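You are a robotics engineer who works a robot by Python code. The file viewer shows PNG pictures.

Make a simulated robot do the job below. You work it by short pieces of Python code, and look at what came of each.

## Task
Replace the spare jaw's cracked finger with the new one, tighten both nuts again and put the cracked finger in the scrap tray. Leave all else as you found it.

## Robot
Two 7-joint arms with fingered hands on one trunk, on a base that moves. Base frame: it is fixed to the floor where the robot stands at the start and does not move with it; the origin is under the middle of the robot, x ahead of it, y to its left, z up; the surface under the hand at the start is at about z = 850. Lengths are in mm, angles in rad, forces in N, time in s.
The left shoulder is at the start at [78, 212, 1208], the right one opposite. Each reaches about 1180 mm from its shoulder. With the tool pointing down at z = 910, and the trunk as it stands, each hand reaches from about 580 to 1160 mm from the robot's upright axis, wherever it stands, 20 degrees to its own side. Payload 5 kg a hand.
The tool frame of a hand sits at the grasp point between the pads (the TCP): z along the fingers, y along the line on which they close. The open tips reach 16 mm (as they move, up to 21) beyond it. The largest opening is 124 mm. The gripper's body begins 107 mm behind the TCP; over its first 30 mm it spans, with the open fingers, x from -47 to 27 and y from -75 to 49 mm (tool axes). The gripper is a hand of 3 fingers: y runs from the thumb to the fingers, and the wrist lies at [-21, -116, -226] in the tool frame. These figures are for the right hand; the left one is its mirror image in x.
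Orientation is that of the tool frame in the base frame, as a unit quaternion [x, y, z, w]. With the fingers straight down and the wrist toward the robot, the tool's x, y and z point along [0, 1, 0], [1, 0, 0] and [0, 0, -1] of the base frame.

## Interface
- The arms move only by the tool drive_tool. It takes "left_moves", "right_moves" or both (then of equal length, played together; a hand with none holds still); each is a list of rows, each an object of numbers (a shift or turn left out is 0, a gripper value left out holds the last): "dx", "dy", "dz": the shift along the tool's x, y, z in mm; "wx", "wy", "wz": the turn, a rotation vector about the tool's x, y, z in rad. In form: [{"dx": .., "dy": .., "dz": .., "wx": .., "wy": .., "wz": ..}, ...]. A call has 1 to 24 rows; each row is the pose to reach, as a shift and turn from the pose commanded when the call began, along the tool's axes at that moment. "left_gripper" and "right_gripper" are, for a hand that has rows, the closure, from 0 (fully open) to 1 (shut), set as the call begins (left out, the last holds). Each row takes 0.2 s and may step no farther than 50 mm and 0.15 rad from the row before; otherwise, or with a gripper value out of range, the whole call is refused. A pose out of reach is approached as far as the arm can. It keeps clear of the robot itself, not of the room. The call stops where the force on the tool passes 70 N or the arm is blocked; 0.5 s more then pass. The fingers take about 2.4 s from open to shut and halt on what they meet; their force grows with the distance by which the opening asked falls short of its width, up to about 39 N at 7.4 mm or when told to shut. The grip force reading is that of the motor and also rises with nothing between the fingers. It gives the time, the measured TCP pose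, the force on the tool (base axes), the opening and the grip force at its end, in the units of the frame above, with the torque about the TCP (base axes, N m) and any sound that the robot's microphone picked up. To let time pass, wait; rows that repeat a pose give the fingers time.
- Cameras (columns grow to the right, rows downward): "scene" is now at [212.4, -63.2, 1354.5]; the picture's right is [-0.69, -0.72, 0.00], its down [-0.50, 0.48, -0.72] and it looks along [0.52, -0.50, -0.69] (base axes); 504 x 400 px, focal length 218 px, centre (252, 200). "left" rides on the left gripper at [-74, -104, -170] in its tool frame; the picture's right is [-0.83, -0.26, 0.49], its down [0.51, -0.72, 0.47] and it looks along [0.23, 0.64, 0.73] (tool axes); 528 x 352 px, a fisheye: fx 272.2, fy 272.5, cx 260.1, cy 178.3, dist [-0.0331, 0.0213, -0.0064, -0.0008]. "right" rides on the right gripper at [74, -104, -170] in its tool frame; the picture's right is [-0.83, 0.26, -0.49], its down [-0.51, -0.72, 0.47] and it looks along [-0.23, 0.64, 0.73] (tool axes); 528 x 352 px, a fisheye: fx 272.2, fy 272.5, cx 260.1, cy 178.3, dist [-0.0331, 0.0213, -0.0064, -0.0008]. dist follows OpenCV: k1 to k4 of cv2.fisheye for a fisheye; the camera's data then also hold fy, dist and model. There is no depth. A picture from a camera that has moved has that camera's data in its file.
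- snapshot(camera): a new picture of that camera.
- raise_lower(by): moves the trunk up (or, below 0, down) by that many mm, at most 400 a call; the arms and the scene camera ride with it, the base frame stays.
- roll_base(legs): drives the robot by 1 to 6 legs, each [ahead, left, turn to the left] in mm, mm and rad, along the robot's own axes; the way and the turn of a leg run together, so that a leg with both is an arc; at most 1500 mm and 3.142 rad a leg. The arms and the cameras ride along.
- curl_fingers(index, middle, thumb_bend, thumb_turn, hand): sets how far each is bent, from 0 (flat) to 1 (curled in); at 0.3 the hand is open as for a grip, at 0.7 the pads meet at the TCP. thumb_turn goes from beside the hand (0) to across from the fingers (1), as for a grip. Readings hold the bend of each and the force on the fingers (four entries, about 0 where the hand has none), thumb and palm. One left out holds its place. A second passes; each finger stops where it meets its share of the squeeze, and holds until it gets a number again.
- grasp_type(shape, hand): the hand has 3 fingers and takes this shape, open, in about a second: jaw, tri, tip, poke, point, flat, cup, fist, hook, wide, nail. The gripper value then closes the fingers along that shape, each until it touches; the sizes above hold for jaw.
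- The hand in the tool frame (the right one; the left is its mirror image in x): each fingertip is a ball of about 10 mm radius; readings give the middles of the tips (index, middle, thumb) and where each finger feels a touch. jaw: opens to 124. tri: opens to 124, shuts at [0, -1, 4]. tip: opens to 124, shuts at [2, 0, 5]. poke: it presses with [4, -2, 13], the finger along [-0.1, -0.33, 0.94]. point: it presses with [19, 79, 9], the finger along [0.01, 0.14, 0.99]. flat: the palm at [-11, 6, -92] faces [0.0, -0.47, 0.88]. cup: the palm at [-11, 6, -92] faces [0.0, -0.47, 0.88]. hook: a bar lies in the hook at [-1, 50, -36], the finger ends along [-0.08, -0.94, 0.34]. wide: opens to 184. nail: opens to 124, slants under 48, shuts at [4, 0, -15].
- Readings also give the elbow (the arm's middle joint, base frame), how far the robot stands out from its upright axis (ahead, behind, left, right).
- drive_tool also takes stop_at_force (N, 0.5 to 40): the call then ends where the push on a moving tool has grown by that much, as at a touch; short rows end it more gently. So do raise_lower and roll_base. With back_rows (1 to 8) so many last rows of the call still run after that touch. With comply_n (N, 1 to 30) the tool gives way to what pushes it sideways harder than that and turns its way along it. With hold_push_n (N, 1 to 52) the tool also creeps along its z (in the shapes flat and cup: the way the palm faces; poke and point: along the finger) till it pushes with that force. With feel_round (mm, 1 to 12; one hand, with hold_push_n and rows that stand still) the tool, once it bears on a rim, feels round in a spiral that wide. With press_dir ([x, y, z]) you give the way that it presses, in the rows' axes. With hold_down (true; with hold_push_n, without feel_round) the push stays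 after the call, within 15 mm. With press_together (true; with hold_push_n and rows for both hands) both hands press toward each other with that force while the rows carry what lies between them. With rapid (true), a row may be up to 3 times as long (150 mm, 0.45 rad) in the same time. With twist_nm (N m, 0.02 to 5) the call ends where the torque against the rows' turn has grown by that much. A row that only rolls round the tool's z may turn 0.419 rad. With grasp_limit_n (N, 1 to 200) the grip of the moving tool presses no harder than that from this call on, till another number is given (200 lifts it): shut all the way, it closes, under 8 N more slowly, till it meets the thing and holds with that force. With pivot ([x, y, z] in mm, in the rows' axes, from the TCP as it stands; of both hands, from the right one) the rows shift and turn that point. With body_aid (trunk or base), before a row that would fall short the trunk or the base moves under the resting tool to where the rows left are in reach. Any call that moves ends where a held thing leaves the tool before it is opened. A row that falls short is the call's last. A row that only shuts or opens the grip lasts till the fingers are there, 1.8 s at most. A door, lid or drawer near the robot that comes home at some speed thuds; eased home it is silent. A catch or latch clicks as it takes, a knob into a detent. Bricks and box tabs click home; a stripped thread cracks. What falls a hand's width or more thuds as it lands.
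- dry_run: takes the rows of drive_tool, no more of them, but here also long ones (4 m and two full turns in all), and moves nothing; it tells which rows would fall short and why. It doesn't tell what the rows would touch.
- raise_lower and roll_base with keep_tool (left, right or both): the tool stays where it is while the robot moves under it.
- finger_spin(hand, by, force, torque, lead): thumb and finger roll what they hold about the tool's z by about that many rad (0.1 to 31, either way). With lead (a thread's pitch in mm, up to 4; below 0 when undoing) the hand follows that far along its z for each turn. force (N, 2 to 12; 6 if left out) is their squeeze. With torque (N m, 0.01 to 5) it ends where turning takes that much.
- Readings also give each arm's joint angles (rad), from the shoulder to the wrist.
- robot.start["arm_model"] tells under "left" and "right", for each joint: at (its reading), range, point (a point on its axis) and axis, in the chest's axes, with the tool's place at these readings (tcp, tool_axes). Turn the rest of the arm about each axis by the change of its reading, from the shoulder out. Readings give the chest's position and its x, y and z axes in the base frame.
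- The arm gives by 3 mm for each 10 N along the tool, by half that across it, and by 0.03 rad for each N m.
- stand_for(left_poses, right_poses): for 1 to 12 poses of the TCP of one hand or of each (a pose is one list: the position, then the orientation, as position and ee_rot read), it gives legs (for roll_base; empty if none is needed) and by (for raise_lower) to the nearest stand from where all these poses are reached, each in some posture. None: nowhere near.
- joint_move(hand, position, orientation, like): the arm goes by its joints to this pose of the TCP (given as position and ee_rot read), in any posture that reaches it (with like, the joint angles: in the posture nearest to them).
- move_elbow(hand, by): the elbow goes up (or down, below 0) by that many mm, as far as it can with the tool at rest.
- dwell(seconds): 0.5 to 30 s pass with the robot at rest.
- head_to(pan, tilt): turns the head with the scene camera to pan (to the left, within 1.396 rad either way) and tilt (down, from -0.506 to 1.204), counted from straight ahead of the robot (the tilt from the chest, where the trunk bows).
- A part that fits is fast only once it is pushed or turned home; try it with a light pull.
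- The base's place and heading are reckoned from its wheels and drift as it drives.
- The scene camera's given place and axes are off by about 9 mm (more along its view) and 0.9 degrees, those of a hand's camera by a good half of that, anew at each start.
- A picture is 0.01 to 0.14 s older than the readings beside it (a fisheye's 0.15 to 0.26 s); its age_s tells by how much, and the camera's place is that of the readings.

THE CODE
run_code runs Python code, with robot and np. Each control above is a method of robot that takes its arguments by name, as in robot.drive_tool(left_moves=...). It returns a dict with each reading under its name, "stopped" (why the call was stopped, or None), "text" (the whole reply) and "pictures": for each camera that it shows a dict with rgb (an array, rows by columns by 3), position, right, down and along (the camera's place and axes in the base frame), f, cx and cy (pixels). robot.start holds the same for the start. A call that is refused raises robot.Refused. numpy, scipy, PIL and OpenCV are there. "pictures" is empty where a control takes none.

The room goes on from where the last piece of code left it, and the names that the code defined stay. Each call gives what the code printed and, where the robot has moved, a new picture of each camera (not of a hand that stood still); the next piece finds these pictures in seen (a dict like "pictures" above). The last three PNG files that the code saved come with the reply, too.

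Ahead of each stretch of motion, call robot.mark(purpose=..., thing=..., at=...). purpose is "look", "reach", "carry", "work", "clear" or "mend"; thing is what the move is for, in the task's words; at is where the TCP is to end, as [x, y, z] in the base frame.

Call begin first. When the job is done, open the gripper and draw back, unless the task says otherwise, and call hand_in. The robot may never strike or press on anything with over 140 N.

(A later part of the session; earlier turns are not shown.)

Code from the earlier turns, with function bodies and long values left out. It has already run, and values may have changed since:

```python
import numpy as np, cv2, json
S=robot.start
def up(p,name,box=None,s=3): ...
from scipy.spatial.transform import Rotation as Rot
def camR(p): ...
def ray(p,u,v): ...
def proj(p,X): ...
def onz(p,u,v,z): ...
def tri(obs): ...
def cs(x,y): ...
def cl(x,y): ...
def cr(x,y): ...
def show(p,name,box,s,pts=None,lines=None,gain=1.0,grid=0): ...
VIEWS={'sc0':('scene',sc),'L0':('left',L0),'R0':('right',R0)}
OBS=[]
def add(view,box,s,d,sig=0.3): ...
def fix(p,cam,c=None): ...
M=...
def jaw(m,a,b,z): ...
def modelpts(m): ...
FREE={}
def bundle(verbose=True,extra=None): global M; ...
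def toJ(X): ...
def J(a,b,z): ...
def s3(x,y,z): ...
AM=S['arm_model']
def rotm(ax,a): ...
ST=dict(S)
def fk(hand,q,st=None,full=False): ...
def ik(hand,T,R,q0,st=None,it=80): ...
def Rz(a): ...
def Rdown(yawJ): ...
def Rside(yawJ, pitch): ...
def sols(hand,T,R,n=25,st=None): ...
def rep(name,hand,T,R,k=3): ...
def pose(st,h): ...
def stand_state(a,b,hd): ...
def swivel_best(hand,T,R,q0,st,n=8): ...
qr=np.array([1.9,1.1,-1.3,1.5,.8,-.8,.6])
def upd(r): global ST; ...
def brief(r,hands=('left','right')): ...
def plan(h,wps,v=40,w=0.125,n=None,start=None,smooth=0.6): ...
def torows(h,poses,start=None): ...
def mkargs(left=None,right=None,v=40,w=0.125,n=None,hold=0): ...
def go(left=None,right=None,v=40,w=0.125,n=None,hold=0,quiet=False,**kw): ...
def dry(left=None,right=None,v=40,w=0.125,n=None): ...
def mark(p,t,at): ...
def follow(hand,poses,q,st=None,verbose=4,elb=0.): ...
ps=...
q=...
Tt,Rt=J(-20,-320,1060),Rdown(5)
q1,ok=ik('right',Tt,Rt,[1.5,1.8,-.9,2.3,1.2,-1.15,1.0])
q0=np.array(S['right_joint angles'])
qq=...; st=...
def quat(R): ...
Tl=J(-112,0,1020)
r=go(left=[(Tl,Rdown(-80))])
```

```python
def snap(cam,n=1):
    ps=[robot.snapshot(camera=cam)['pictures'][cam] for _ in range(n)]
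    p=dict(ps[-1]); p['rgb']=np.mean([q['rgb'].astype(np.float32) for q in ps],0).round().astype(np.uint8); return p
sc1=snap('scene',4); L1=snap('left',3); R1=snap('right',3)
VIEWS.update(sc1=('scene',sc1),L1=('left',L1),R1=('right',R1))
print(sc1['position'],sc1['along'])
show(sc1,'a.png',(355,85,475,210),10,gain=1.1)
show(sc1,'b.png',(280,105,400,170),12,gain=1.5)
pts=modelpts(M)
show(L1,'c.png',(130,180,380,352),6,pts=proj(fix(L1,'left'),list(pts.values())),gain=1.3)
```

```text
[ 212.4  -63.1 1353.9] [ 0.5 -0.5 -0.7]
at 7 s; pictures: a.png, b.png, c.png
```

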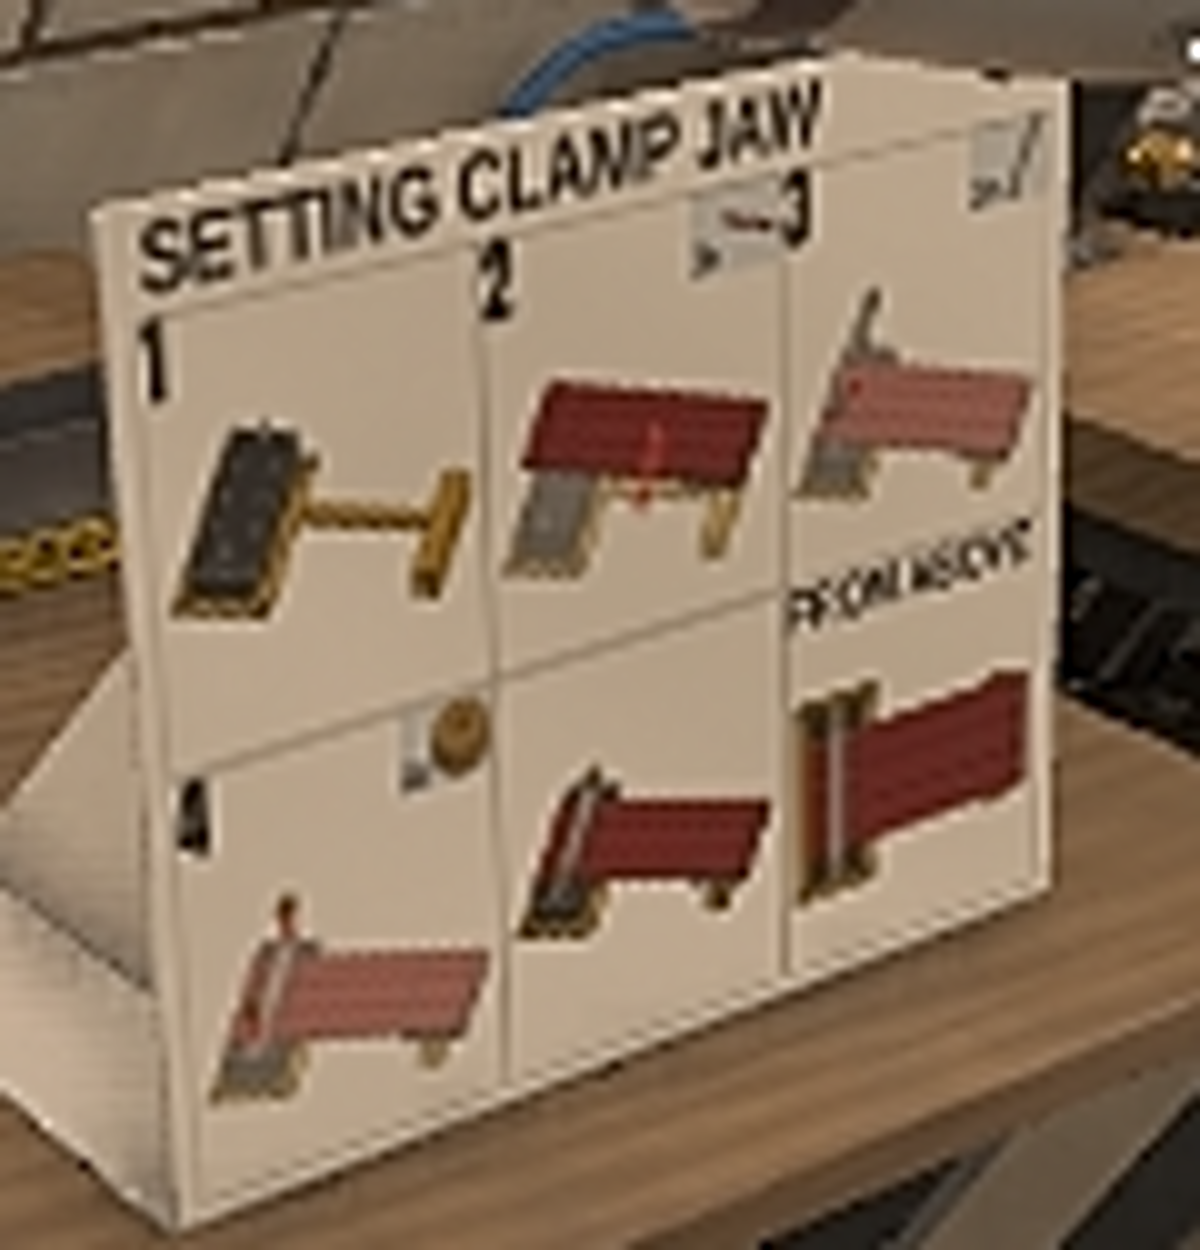

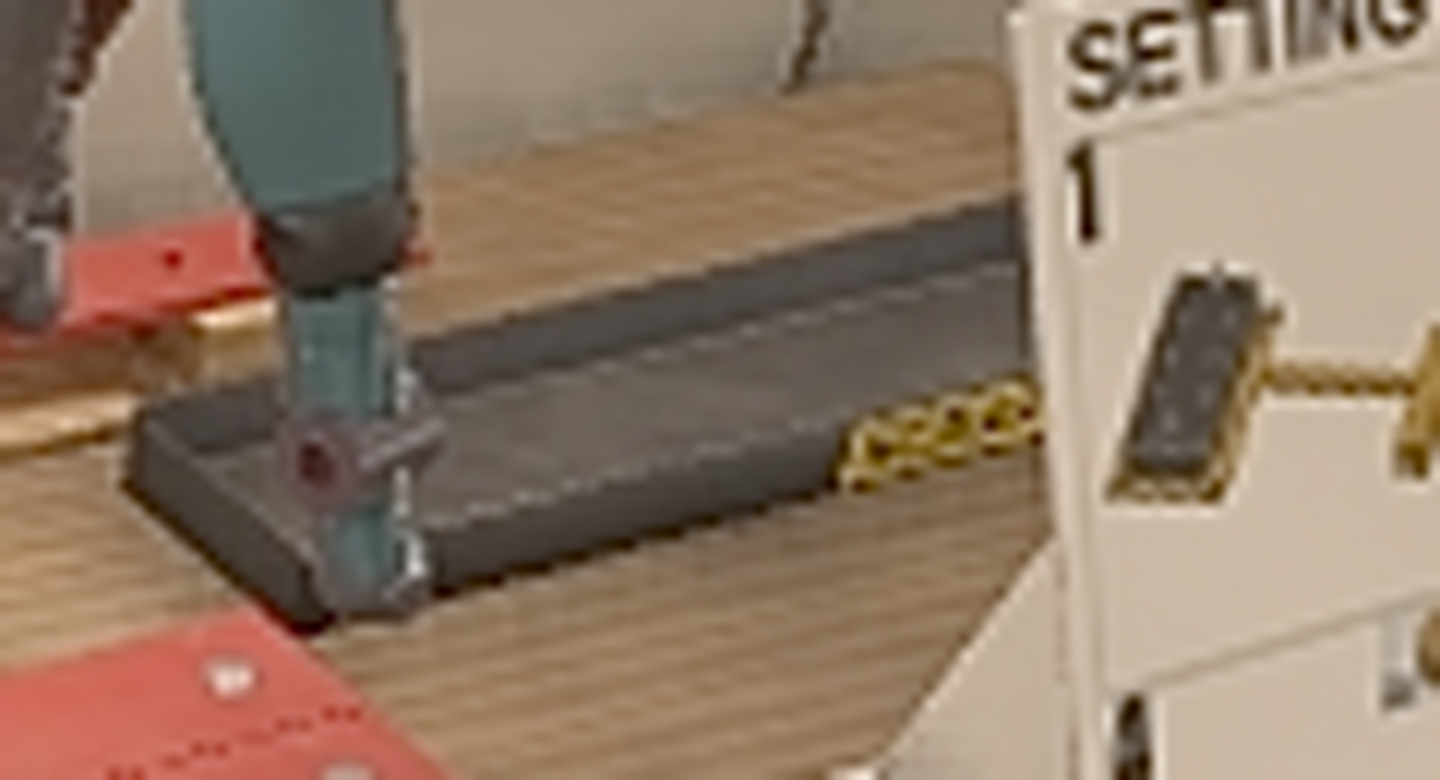

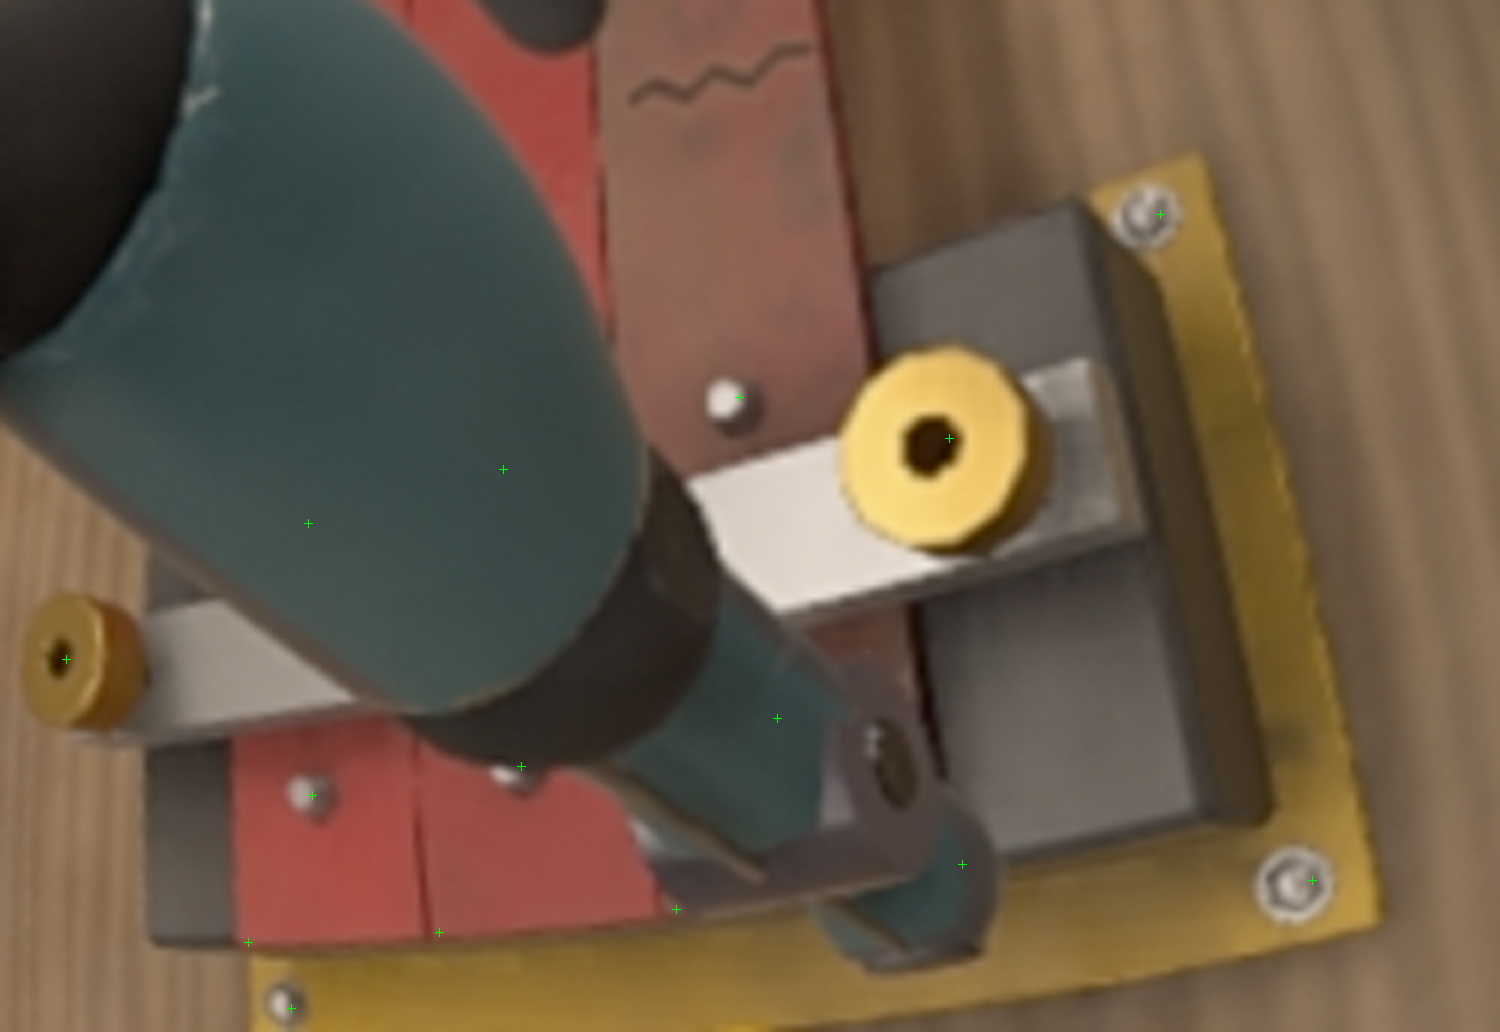

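```python
add('L1',(130,180),6,{'nutN':(931,445),'nutF':(58,657),'pinN_R':(725,400),'pinF_L':(303,793),'screwNR':(1145,214),'screwNL':(1295,884),'screwFL':(282,1002),'rootF':(238,948),'rootMF':(431,939),'rootNM':(662,917),'plateNR':(1200,152)})
bundle()
pts=modelpts(M); pts.update(FREE)
show(L1,'a.png',(140,0,300,130),8,pts=proj(fix(L1,'left'),list(pts.values())),gain=1.4)
show(R1,'b.png',(0,40,310,340),4,pts=proj(fix(R1,'right'),list(pts.values())),gain=1.3)
show(R1,'c.png',(290,230,480,352),6,gain=1.5)
```

```text
{'x0': (661.7, 0.8), 'y0': (-223.5, 0.8), 'yaw': (-0.353, 0.003), 'Ln': (111.7, 0.7), 'zn': (956.2, 2.4), 'w': (58.7, 0.4), 'p': (32.4, 0.2), 'zp': (926.8, 2.5), 'r1': (-304.7, 1.7), 'r2': (-412.3, 2.4), 'zr': (921.4, 2.4), 'br': (65.7, 0.4), 'bt': (-438.4, 2.6), 'zt': (920.6, 2.5), 'sa': (134.7, 0.8), 's1': (-71.7, 0.5), 's2': (79.1, 0.5), 'zs': (863.0, 2.7)}
scene [ 0.2  2.1 16. ] [0.44, -0.19, 0.9]
left [0.6 0.8 2.7] [-0.15, 0.26, 0.12]
right [ 3.7 -1.5 -1.5] [0.05, -0.01, 0.15]
rms 0.2897304191033723 [('R0', 'rootF', [-1.8, -0.8]), ('R0', 'rootMF', [-1.0, -0.2])]
newriv1 [ 932.1 -525.   901.9] [ 357.9 -189.5  901.9]
newriv2 [ 889.  -624.1  901.9] [ 351.8 -297.3  901.9]
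plateNR [ 492.  -250.4  860. ] [-149.9  -83.8  860. ]
at 7 s; pictures: a.png, b.png, c.png
```

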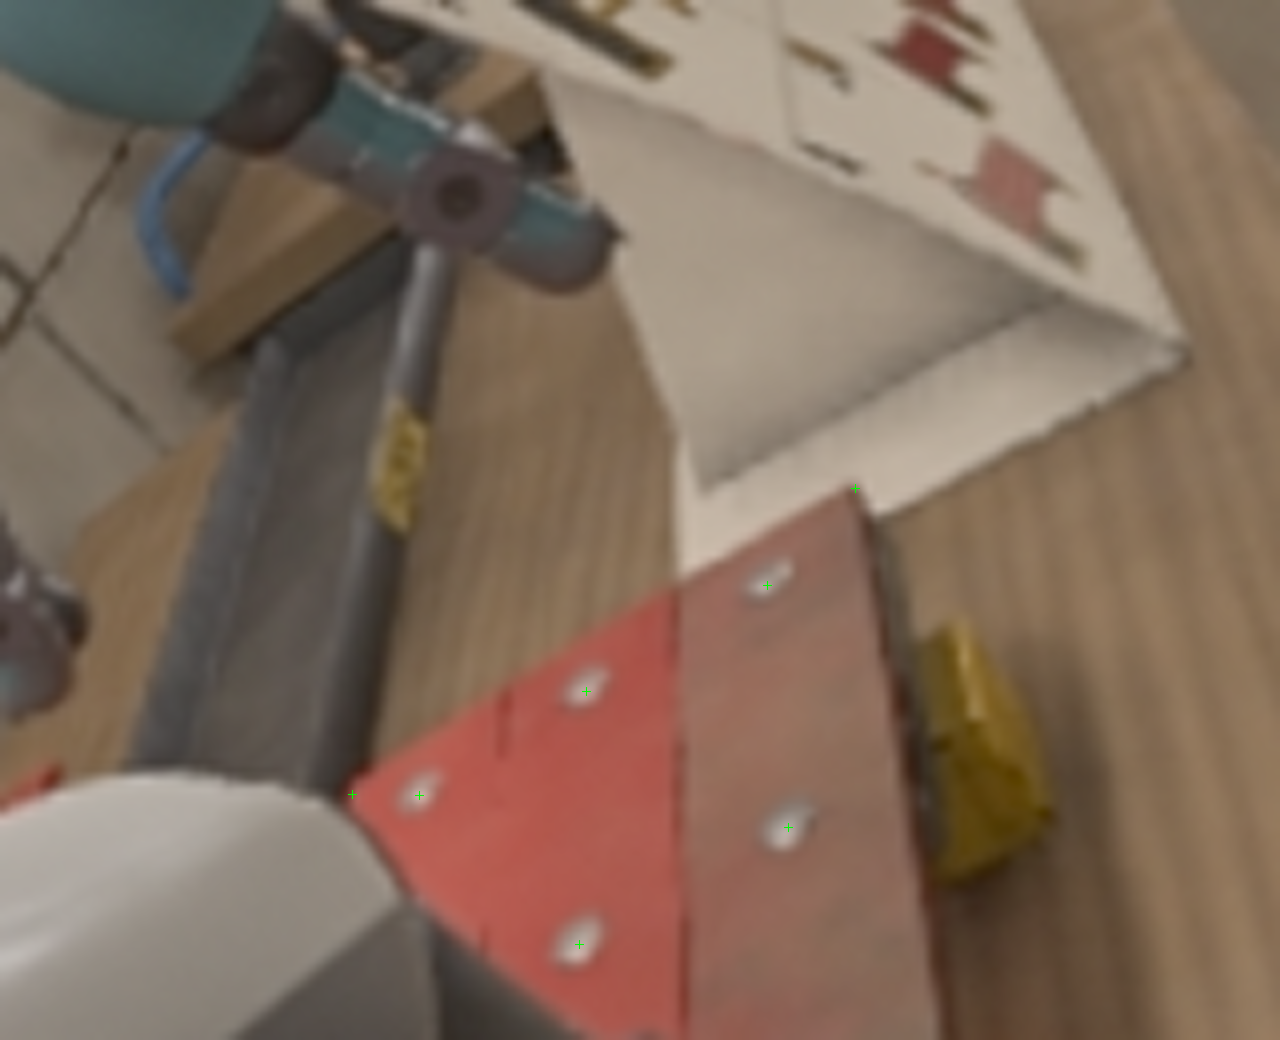

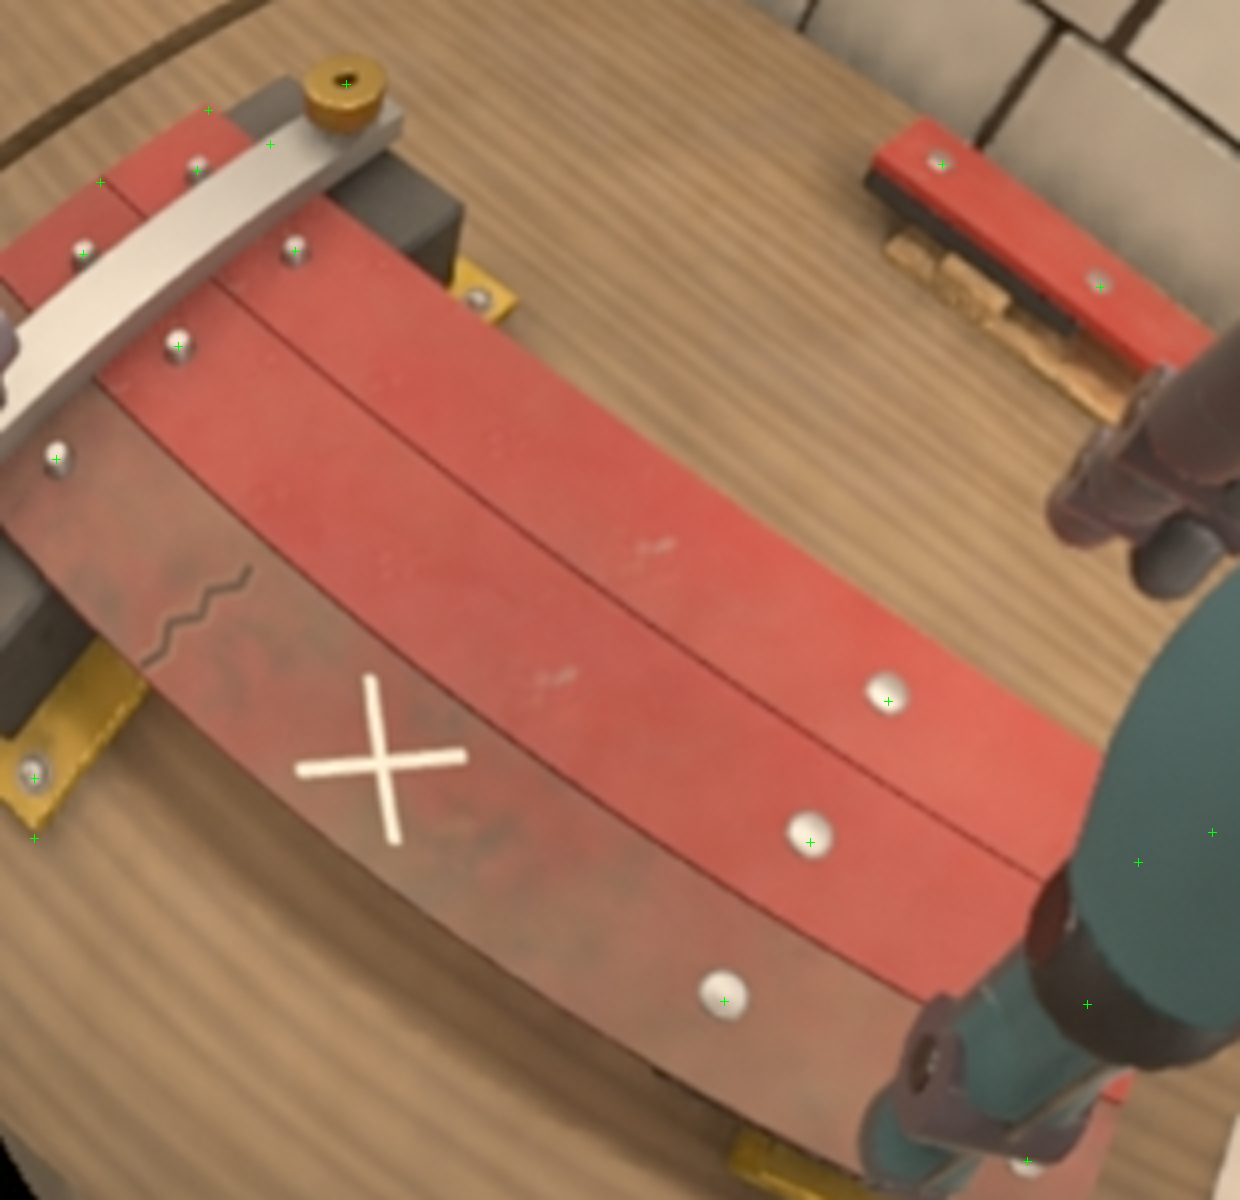

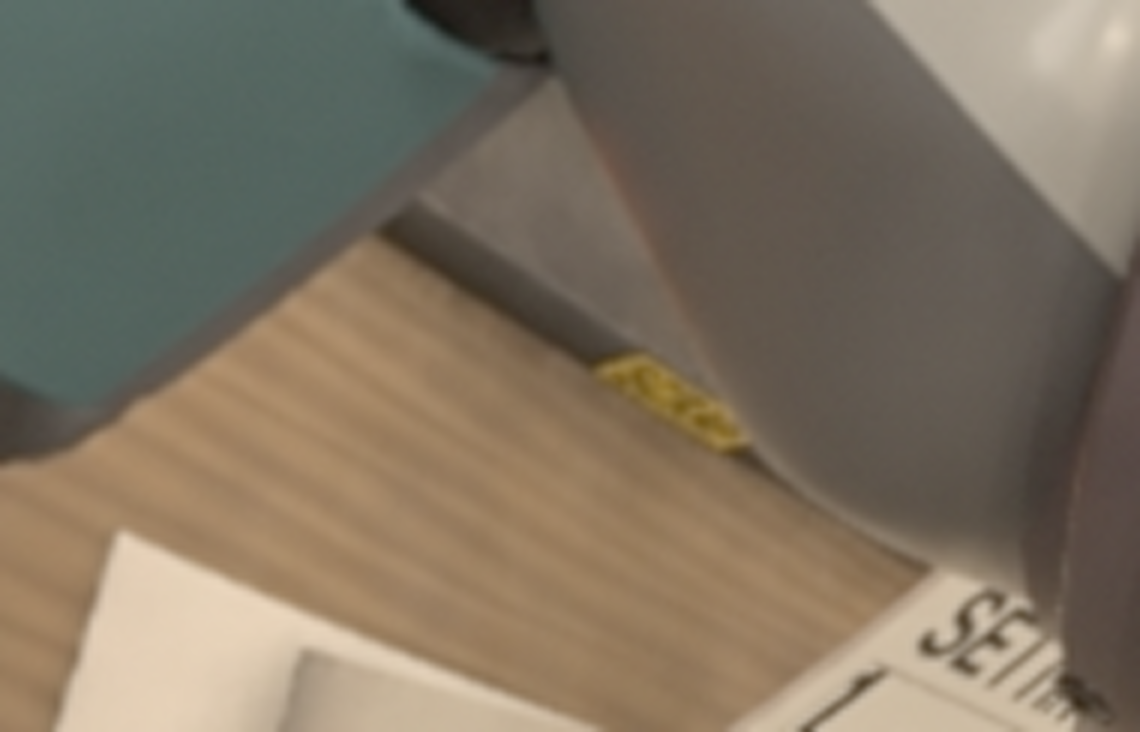

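```python
add('R1',(0,40),4,{'nutF':(346,79),'pinF_L':(199,164),'pinM_L':(84,248),'pinF_R':(295,243),'pinM_R':(178,341),'pinN_R':(56,453),'rivF1':(887,692),'rivM1':(810,834),'rivN1':(723,995),'screwNR':(33,772),'plateNR':(35,830),'rootF':(210,106),'rootMF':(104,179),'newriv1':(940,160),'newriv2':(1099,282),'X':(382,762)},0.35)
add('R0',(0,0),4,{'X':(544,419)},0.35); add('sc0',(130,110),6,{'X':(740,549)},0.35)
add('L1',(140,0),8,{'rivN1':(787,827),'rivN2':(769,580),'rivM1':(578,941),'rivM2':(587,686),'rivF2':(419,791),'tipN':(855,483),'labBL':(403,532),'labTL':(372,500),'cardNL':(1187,358)},0.45)
add('R1',(290,230),6,{'labBL':(595,375),'labTL':(637,352),'cardFL':(120,532)},0.5)
add('sc1',(280,105),12,{'labBL':(842,490),'labTL':(845,432)},0.5)
add('sc1',(355,85),10,{'cardNL':(180,1232)},0.5)
add('sc0',(320,80),8,{'cardFL':(95,765)},0.5)
OBS[:]=[o for o in OBS if not(o[0]=='R0' and o[1] in('rootF','rootMF'))]
bundle()
scc=fix(sc1,'scene'); Lc=fix(L1,'left'); Rc=fix(R1,'right')
def px(p,box,s,x,y,z): return toJ(onz(p,box[0]+x/s-.5,box[1]+y/s-.5,z))
for zt_ in(853,):
    print('tray bottom', [px(scc,(280,105),12,x,y,zt_) for x,y in[(122,485),(312,638),(840,492),(1040,438)]])
    print('tray rim', [px(scc,(280,105),12,x,y,zt_+26) for x,y in[(140,410),(420,345),(1020,195),(440,525),(1020,372)]])
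    print('L rim', [px(Lc,(140,0),8,x,y,zt_+26) for x,y in[(262,340),(130,760),(320,780),(420,250)]])
print(tri([(scc,355+9.2-.5,85+20.8-.5),(Rc,290+935/6,230+570/6)]))
o,d=ray(scc,355+9.2-.5,85+20.8-.5)
for t in range(600,800,30): print(t,toJ(o+d*t))
```

```text
{'x0': (663.1, 0.2), 'y0': (-224.2, 0.3), 'yaw': (-0.3495, 0.001), 'Ln': (112.6, 0.2), 'zn': (954.8, 2.1), 'w': (59.3, 0.1), 'p': (32.7, 0.1), 'zp': (925.2, 2.1), 'r1': (-307.7, 0.4), 'r2': (-416.4, 0.5), 'zr': (919.8, 2.1), 'br': (66.3, 0.2), 'bt': (-442.6, 0.6), 'zt': (918.8, 2.1), 'sa': (135.9, 0.2), 's1': (-72.4, 0.3), 's2': (79.8, 0.3), 'zs': (860.8, 2.1)}
scene [ 1.6  2.1 13.1] [0.48, -0.21, 0.73]
left [ 0.5 -0.1  2.3] [-0.3, 0.2, -0.06]
right [ 7.6  0.9 -1.6] [0.11, -0.1, 0.02]
rms 0.23367324729457445 []
X [ 542.2 -379.9  919.7] [ -60.3 -187.7  919.7]
cardFL [ 489.1 -737.5  851.7] [  12.3 -541.9  851.7]
cardNL [ 306.9 -676.9  850.5] [-179.7 -547.3  850.5]
labBL [ 546.9 -977.8  859.4] [ 148.9 -747.8  859.4]
labTL [ 549.1 -970.9  884.3] [ 148.5 -740.6  884.3]
newriv1 [ 937.4 -527.5  899.6] [ 361.6 -191.   899.6]
newriv2 [ 894.7 -628.1  899.5] [ 355.9 -300.1  899.5]
plateNR [ 492.1 -252.   857.6] [-151.1  -84.7  857.6]
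tray bottom [array([ 271. , -515.9,  853. ]), array([ 152.1, -520.1,  853. ]), array([ 153.8, -753.6,  853. ]), array([ 153.8, -850.8,  853. ])]
tray rim [array([ 276.8, -523.9,  879. ]), array([ 276.1, -648.2,  879. ]), array([ 282.5, -955.7,  879. ]), array([ 161.1, -573.9,  879. ]), array([ 162.3, -837.6,  879. ])]
L rim [array([  283. , -1103.6,   879. ]), array([ 277.1, -667.4,  879. ]), array([ 150.2, -543. ,  879. ]), array([  160.8, -1060.2,   879. ])]
(array([ 444.4, -699. , 1122.2]), [array([-1.1,  1.6]), array([ 4.1, -0.2])])
600 [-106.8 -446.4 1158.4]
630 [ -88.5 -468.3 1149.2]
660 [ -70.3 -490.2 1139.9]
690 [ -52.  -512.2 1130.7]
720 [ -33.7 -534.1 1121.4]
750 [ -15.5 -556.  1112.2]
780 [   2.8 -578.  1102.9]
at 7 s; pictures: none, as the robot has not moved
```

```python
T,R,p,a=fk('right',ST['right_joint angles'],None,True)
def circ(c,ax,r):
    ax=ax/np.linalg.norm(ax); u=np.cross(ax,[0,0,1.]);u/=np.linalg.norm(u);v=np.cross(ax,u)
    return [c+r*(np.cos(t)*u+np.sin(t)*v) for t in np.linspace(0,2*np.pi,30)]
d=(p[4]-p[5])/np.linalg.norm(p[4]-p[5]); print(np.linalg.norm(p[4]-p[5]),np.linalg.norm(p[3]-p[5]),np.linalg.norm(p[3]-p[1]),d,a[4])
ls=[proj(scc,circ(p[5]+d*s,d,r)) for s,r in[(0,45),(100,45),(200,55)]]+[proj(scc,[p[5],p[4],p[3]])]
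show(sc1,'a.png',(260,0,504,140),5,lines=ls,gain=1.2)
def stand_state(a,b,hd,up=0,bow=0.515,cx=60):
    p=J(a,b,0); Rb=Rz(M['yaw']+np.radians(hd))
    return {'chest position':p+Rb@np.array([cx,-1.7,1217.4+up]),'chest axes':(Rb@rotm([0,1,0],bow)).T}
def cardclear(q,st):
    T,R,p,a=fk('right',q,st,True); best=1e9
    for s in np.linspace(0,1,20):
        for A,B in((p[5],p[4]),(p[4],p[3])):
            x=toJ(A+(B-A)*s); db=max(0,x[1]+545,-975-x[1])
            dd=np.hypot(x[0]+26,x[2]-1118) if (x[2]>1118 or x[0]>-26) else 0
            best=min(best,np.hypot(dd,db))
    return best
for st_ in [(-745,-265,17,0),(-690,-265,17,0),(-690,-300,17,0),(-700,-265,17,100,.35,45),(-670,-265,17,150,.25,35),(-650,-265,10,150,.25,35)]:
    st=stand_state(*st_); o=[(cardclear(q,st),mg,q) for mg,q in sols('right',J(215,-830,872),Rdown(0),40,st) if q[5]<0.3 and mg>.15]
    o.sort(key=lambda a:-a[0]); print(st_,[(round(c),np.round(q,1).tolist()) for c,mg,q in o[:2]])
```

```text
300.2767278060256 443.0459395240813 479.76706256546885 [-0.9 -0.5  0. ] [ 0.9  0.5 -0. ]
(-745, -265, 17, 0) [(42, [-0.5, 2.0, 0.3, 1.1, 2.2, -0.4, -0.1]), (36, [-0.5, 2.0, 0.5, 1.1, 2.1, -0.5, -0.0])]
(-690, -265, 17, 0) [(69, [-0.2, 2.2, -0.2, 1.3, -0.2, 0.2, 2.5]), (10, [2.1, 1.5, -1.9, 1.3, 1.5, -0.7, 0.2])]
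(-690, -300, 17, 0) [(85, [-0.3, 2.4, -0.4, 1.4, 1.0, 0.3, 1.7]), (77, [-0.3, 2.3, -0.3, 1.4, 0.2, 0.2, 2.3])]
(-700, -265, 17, 100, 0.35, 45) [(87, [-0.8, 2.3, -0.3, 1.1, -2.0, -0.3, -1.6]), (85, [-0.8, 2.3, -0.2, 1.1, 0.9, 0.3, 1.7])]
(-670, -265, 17, 150, 0.25, 35) [(89, [-1.0, 2.2, -0.1, 1.2, 1.0, 0.2, 1.5]), (83, [-1.0, 2.1, 0.1, 1.2, 0.5, 0.1, 1.9])]
(-650, -265, 10, 150, 0.25, 35) [(76, [1.6, 0.1, 1.9, 1.2, -0.8, -1.0, -1.5]), (47, [1.7, 1.2, -2.0, 1.2, 1.6, -0.4, 0.2])]
at 7 s; pictures: a.png
```

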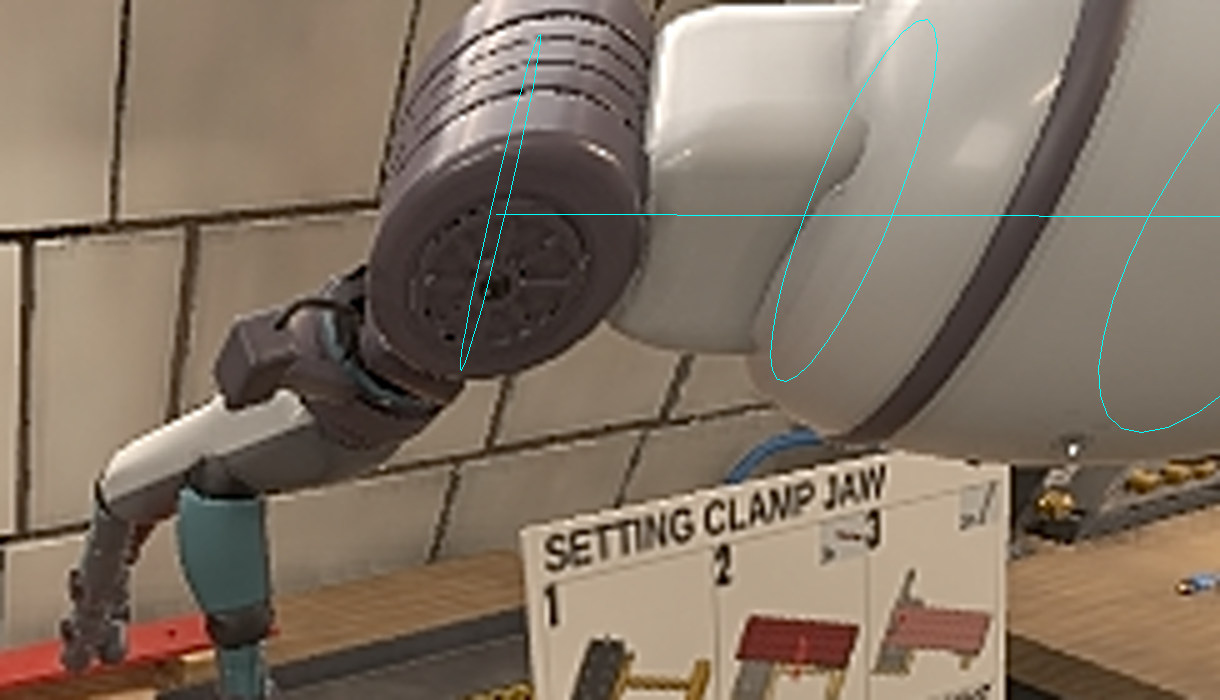

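```python
mark('reach','near nut',pose(ST,'left')[0])
r=upd(robot.raise_lower(by=140,keep_tool='both')); brief(r)
print(r['chest position'],r['chest axes'],r['trunk travel left (down, up)'],r['robot x, y, heading'],r['stands out'])
```

```text
t 9.5 stopped None
  left J [-114.8    2.5 1018.1] yaw -80.0 z [0.0, 0.0, -1.0] F [ 0.1 -0.1  0.5] Tq [0.02, -0.02, 0.0] w 123.6 g 0.0
     ff [0.0, 0.0, 0.0, 0.1, 0.1, 0.0] tips [[-9.1, 71.1, 3.8], [16.9, 72.1, 5.6], [0.0, -72.3, 1.5]] q [1.31, 0.33, -1.24, 1.73, 1.44, -1.21, -0.48] elb [-396.8  445.7 1159.3]
  right J [ -24.6 -318.7 1057.7] yaw 5.1 z [-0.004, -0.002, -1.0] F [-0.9  0.5 -0.1] Tq [-0.01, -0.0, 0.03] w 123.8 g 0.0
     ff [0.0, 0.0, 0.0, 0.1, 0.0, 0.1] tips [[8.8, 71.5, 4.3], [-16.2, 71.7, 4.8], [-0.5, -71.7, 1.3]] q [1.2, 1.66, -1.21, 2.16, 0.95, -0.96, 1.01] elb [-441.3 -654.2 1374.9]
[2.9, -0.2, 1362.6] [[0.979, 0.0001, -0.2039], [-0.0001, 1.0, 0.0001], [0.2039, -0.0001, 0.979]] [-543.0, 21.0] [0.4, 1.5, -0.002] [661.0, 260.0, 413.0, 771.0]
at 9 s; pictures: scene
```

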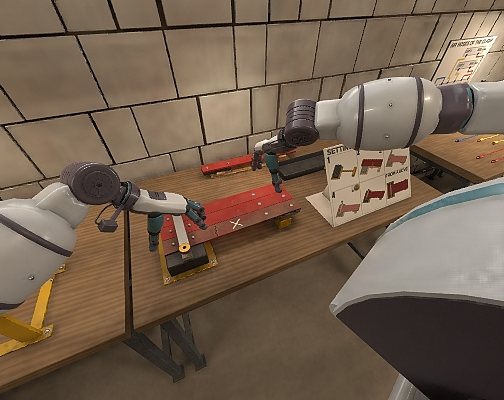

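```python
sc2=seen['scene']
def stand_state(a,b,hd):
    p=J(a,b,0); Rb=Rz(M['yaw']+np.radians(hd))
    return {'chest position':p+Rb@np.array([2.5,-1.7,1362.6]),'chest axes':(Rb@rotm([0,1,0],0.2053)).T}
def Rtilt(yaw,tilt): return rotm(Rz(M['yaw'])@[0,1,0],np.radians(tilt))@Rdown(yaw)
ql=np.array([1.3,.33,-1.24,1.73,1.44,-1.2,-.48]); qr=np.array([1.4,.9,-1.3,1.3,.9,-.8,.6])
tests=[('nutN','left',J(-112,0,945),Rdown(-85),ql),('nutF','left',J(112,0,945),Rdown(-85),ql),
('side','left',J(-59,-130,917),Rside(-15,6),np.array([1.2,.1,-1.54,2.0,.56,-1.2,-2.03])),
('take0','right',J(-59,-215,940),Rdown(0),np.array([1.4,.8,-1.5,2.2,.6,-1.2,1.3])),
('tray','right',J(215,-830,875),Rtilt(0,12),qr),('new','right',J(350,-390,895),Rdown(-3),qr),
('place','right',J(-59,-215,925),Rdown(180),np.array([1.7,.66,-1.74,1.53,2.19,-1.5,-1.98]))]
for st_ in [(-620,-230,20),(-600,-260,20),(-600,-260,10),(-620,-300,15),(-580,-280,15)]:
    st=stand_state(*st_); print(st_,[(n,round(float(swivel_best(h,T,R,q0,st,8)[0]),2)) for n,h,T,R,q0 in tests])
    for tl in(0,12):
        o=[(cardclear(q,st),mg,q) for mg,q in sols('right',J(215,-830,875),Rtilt(0,tl),40,st) if q[5]<0.3 and mg>.15 and q[2]<0 and q[1]>.5]
        o.sort(key=lambda a:-a[0]); print('   tilt',tl,[(round(c),round(fk('right',q,st,True)[2][3][2]),np.round(q,1).tolist()) for c,mg,q in o[:6:2]])
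show(sc2,'a.png',(380,10,504,130),8)
```

```text
(-620, -230, 20) [('nutN', 0.68), ('nutF', 0.74), ('side', 0.38), ('take0', 0.21), ('tray', 1.01), ('new', 1.11), ('place', 0.62)]
   tilt 0 [(95, 1436, [-0.9, 2.1, -0.2, 1.2, 1.2, 0.2, 1.4]), (47, 1312, [1.2, 1.5, -1.6, 1.2, 1.6, -0.4, 0.1]), (31, 1268, [0.5, 1.4, -0.7, 1.2, 1.5, -0.5, 0.1])]
   tilt 12 [(98, 1351, [1.9, 1.3, -2.4, 1.0, 2.1, -0.6, -0.1])]
(-600, -260, 20) [('nutN', 0.65), ('nutF', 0.79), ('side', 0.33), ('take0', 0.21), ('tray', 1.15), ('new', 1.06), ('place', 0.62)]
   tilt 0 [(97, 1455, [-0.8, 2.1, -0.2, 1.3, 1.4, 0.2, 1.0]), (51, 1327, [1.5, 1.5, -1.8, 1.3, 1.4, -0.4, 0.4]), (5, 1191, [0.1, 1.2, -0.0, 1.3, 1.1, -0.8, 0.2])]
   tilt 12 [(140, 1443, [-0.9, 2.2, -0.1, 1.2, 0.1, 0.3, 2.4]), (59, 1264, [0.7, 1.4, -0.8, 1.2, 1.4, -0.8, 0.1]), (45, 1235, [0.5, 1.3, -0.5, 1.2, 1.3, -0.9, 0.1])]
(-600, -260, 10) [('nutN', 0.55), ('nutF', 0.87), ('side', 0.26), ('take0', 0.29), ('tray', 1.05), ('new', 1.04), ('place', 0.61)]
   tilt 0 [(59, 1350, [1.9, 1.2, -2.3, 1.2, 1.6, -0.3, 0.3]), (0, 1158, [0.6, 1.1, -0.4, 1.2, 1.1, -0.8, 0.1]), (0, 1098, [0.6, 0.9, -0.1, 1.2, 0.9, -1.0, -0.0])]
   tilt 12 [(97, 1349, [1.8, 1.1, -2.3, 1.1, 1.9, -0.6, 0.1]), (28, 1197, [1.0, 1.1, -0.8, 1.1, 1.2, -1.0, 0.1]), (0, 1130, [0.8, 0.9, -0.3, 1.1, 1.0, -1.2, -0.0])]
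(-620, -300, 15) [('nutN', 0.69), ('nutF', 0.78), ('side', 0.33), ('take0', 0.34), ('tray', 1.11), ('new', 1.06), ('place', 0.61)]
   tilt 0 [(95, 1449, [-0.9, 2.3, -0.1, 1.3, -1.7, -0.1, -2.1]), (50, 1320, [1.6, 1.3, -1.9, 1.3, 1.4, -0.4, 0.5]), (32, 1268, [1.1, 1.3, -1.2, 1.3, 1.2, -0.6, 0.4])]
   tilt 12 [(69, 1286, [1.4, 1.2, -1.6, 1.1, 1.5, -0.8, 0.2]), (4, 1144, [0.7, 1.0, -0.3, 1.1, 1.0, -1.1, 0.1])]
(-580, -280, 15) [('nutN', 0.57), ('nutF', 0.84), ('side', 0.25), ('take0', 0.24), ('tray', 1.22), ('new', 1.02), ('place', 0.62)]
   tilt 0 [(95, 1453, [-0.9, 2.1, -0.1, 1.4, 1.8, 0.1, 0.6]), (55, 1337, [1.8, 1.4, -2.1, 1.4, 1.3, -0.4, 0.5]), (41, 1297, [1.1, 1.4, -1.4, 1.4, 1.3, -0.5, 0.4])]
   tilt 12 [(147, 1460, [-0.9, 2.3, -0.2, 1.3, -2.7, -0.3, -1.0]), (91, 1338, [1.8, 1.3, -2.1, 1.3, 1.6, -0.6, 0.2]), (85, 1325, [1.6, 1.3, -1.9, 1.3, 1.6, -0.6, 0.2])]
at 9 s; pictures: a.png
```

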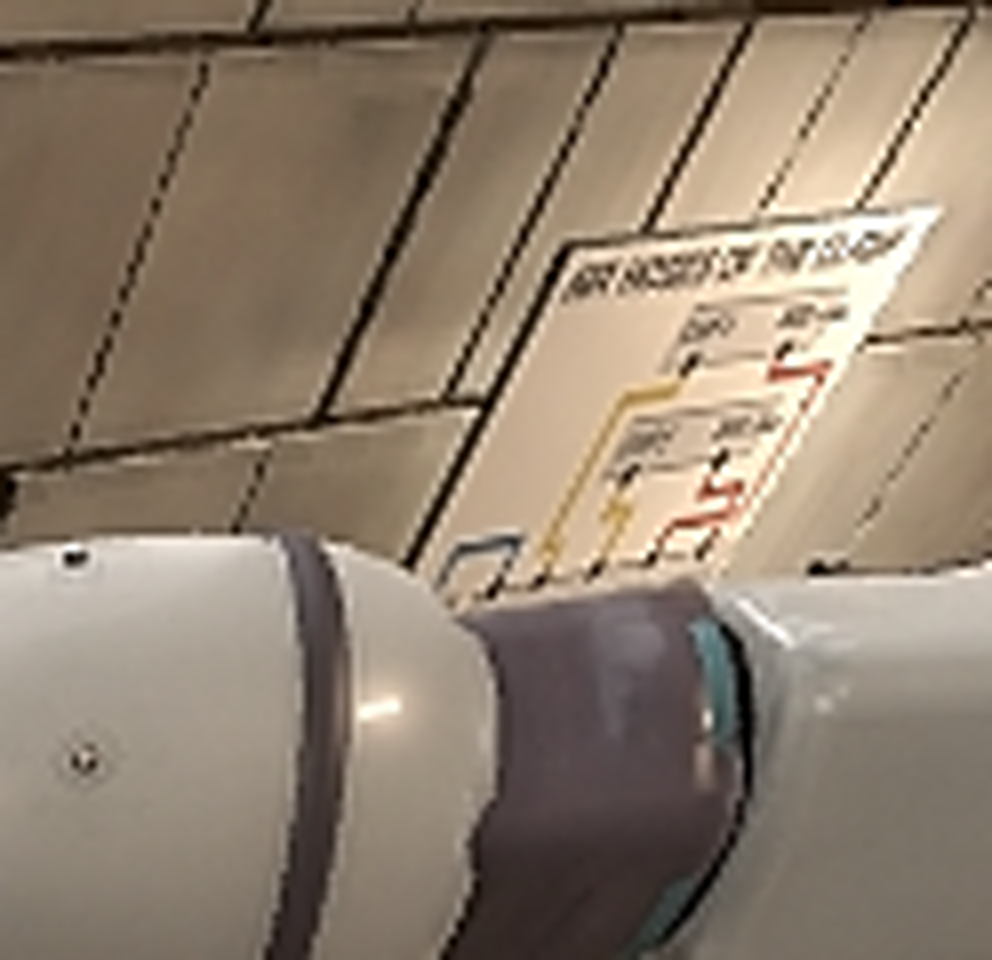

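```python
print('feet',onz(fix(L1,'left'),473,247,20),onz(fix(L1,'left'),502,283,20))
tgt=J(-610,-265,0); x,y,hd=ST['robot x, y, heading']; dturn=M['yaw']+np.radians(15)-hd
d=Rz(-(hd+dturn/2))@(tgt-[x,y,0]); print(tgt,d,dturn)
mark('reach','near nut',pose(ST,'left')[0])
r=upd(robot.roll_base(legs=[[float(d[0]),float(d[1]),float(dturn)]],keep_tool='both')); brief(r)
print(r['chest position'],r['chest axes'],r['robot x, y, heading'],r['stands out'])
```

```text
feet [100.6 -97.7  20. ] [100.9 113.6  20. ]
[  -0.7 -264.3    0. ] [  10.8 -265.6    0. ] -0.0857042534268107
t 15.5 stopped None
  left J [-115.1    1.  1019.3] yaw -80.3 z [-0.001, 0.002, -1.0] F [-0.6  0.1 -0.3] Tq [-0.05, -0.01, -0.02] w 123.6 g 0.1
     ff [0.0, 0.0, 0.0, 0.1, 0.1, 0.1] tips [[-9.1, 71.1, 3.8], [16.9, 72.1, 5.6], [0.0, -72.3, 1.5]] q [1.17, 0.92, -1.07, 1.96, 1.69, -1.23, -0.78] elb [-480.6  363.5 1197.7]
  right J [ -22.2 -318.  1059.2] yaw 4.7 z [-0.001, -0.002, -1.0] F [-0.6 -0.4 -0.8] Tq [-0.03, 0.03, -0.05] w 123.8 g 0.1
     ff [0.0, 0.0, 0.1, 0.0, 0.0, 0.1] tips [[8.8, 71.5, 4.3], [-16.2, 71.7, 4.8], [-0.5, -71.7, 1.3]] q [1.26, 1.04, -1.2, 2.36, 0.7, -1.59, 1.39] elb [-196.9 -786.2 1241. ]
[0.3, -265.4, 1364.6] [[0.976, -0.084, -0.2008], [0.0856, 0.9963, -0.0004], [0.2001, -0.0168, 0.9796]] [-6.2, -268.3, -0.089] [646.0, 260.0, 667.0, 692.0]
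at 16 s; pictures: scene
```

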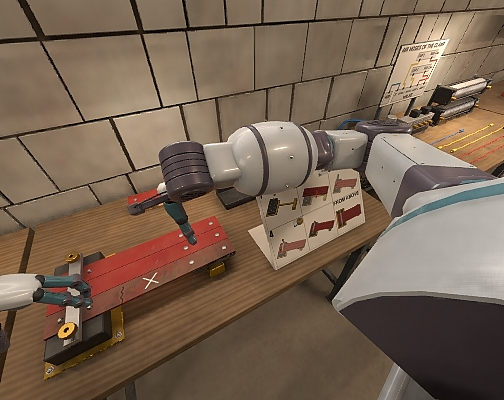

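```python
mark('look','spare jaw',pose(ST,'left')[0])
r=upd(robot.head_to(pan=-0.08,tilt=0.6))
sc3=snap('scene',3); L2=snap('left',3); R2=snap('right',3)
pts=modelpts(M); pts.update(FREE)
show(L2,'a.png',(130,180,380,352),6,pts=proj(fix(L2,'left'),list(pts.values())),gain=1.3)
show(R2,'b.png',(0,40,310,340),4,pts=proj(fix(R2,'right'),list(pts.values())),gain=1.3)
show(sc3,'c.png',(100,100,420,320),4,pts=proj(fix(sc3,'scene'),list(pts.values())),gain=1.3)
```

```text
at 17 s; pictures: scene, a.png, b.png, c.png
```

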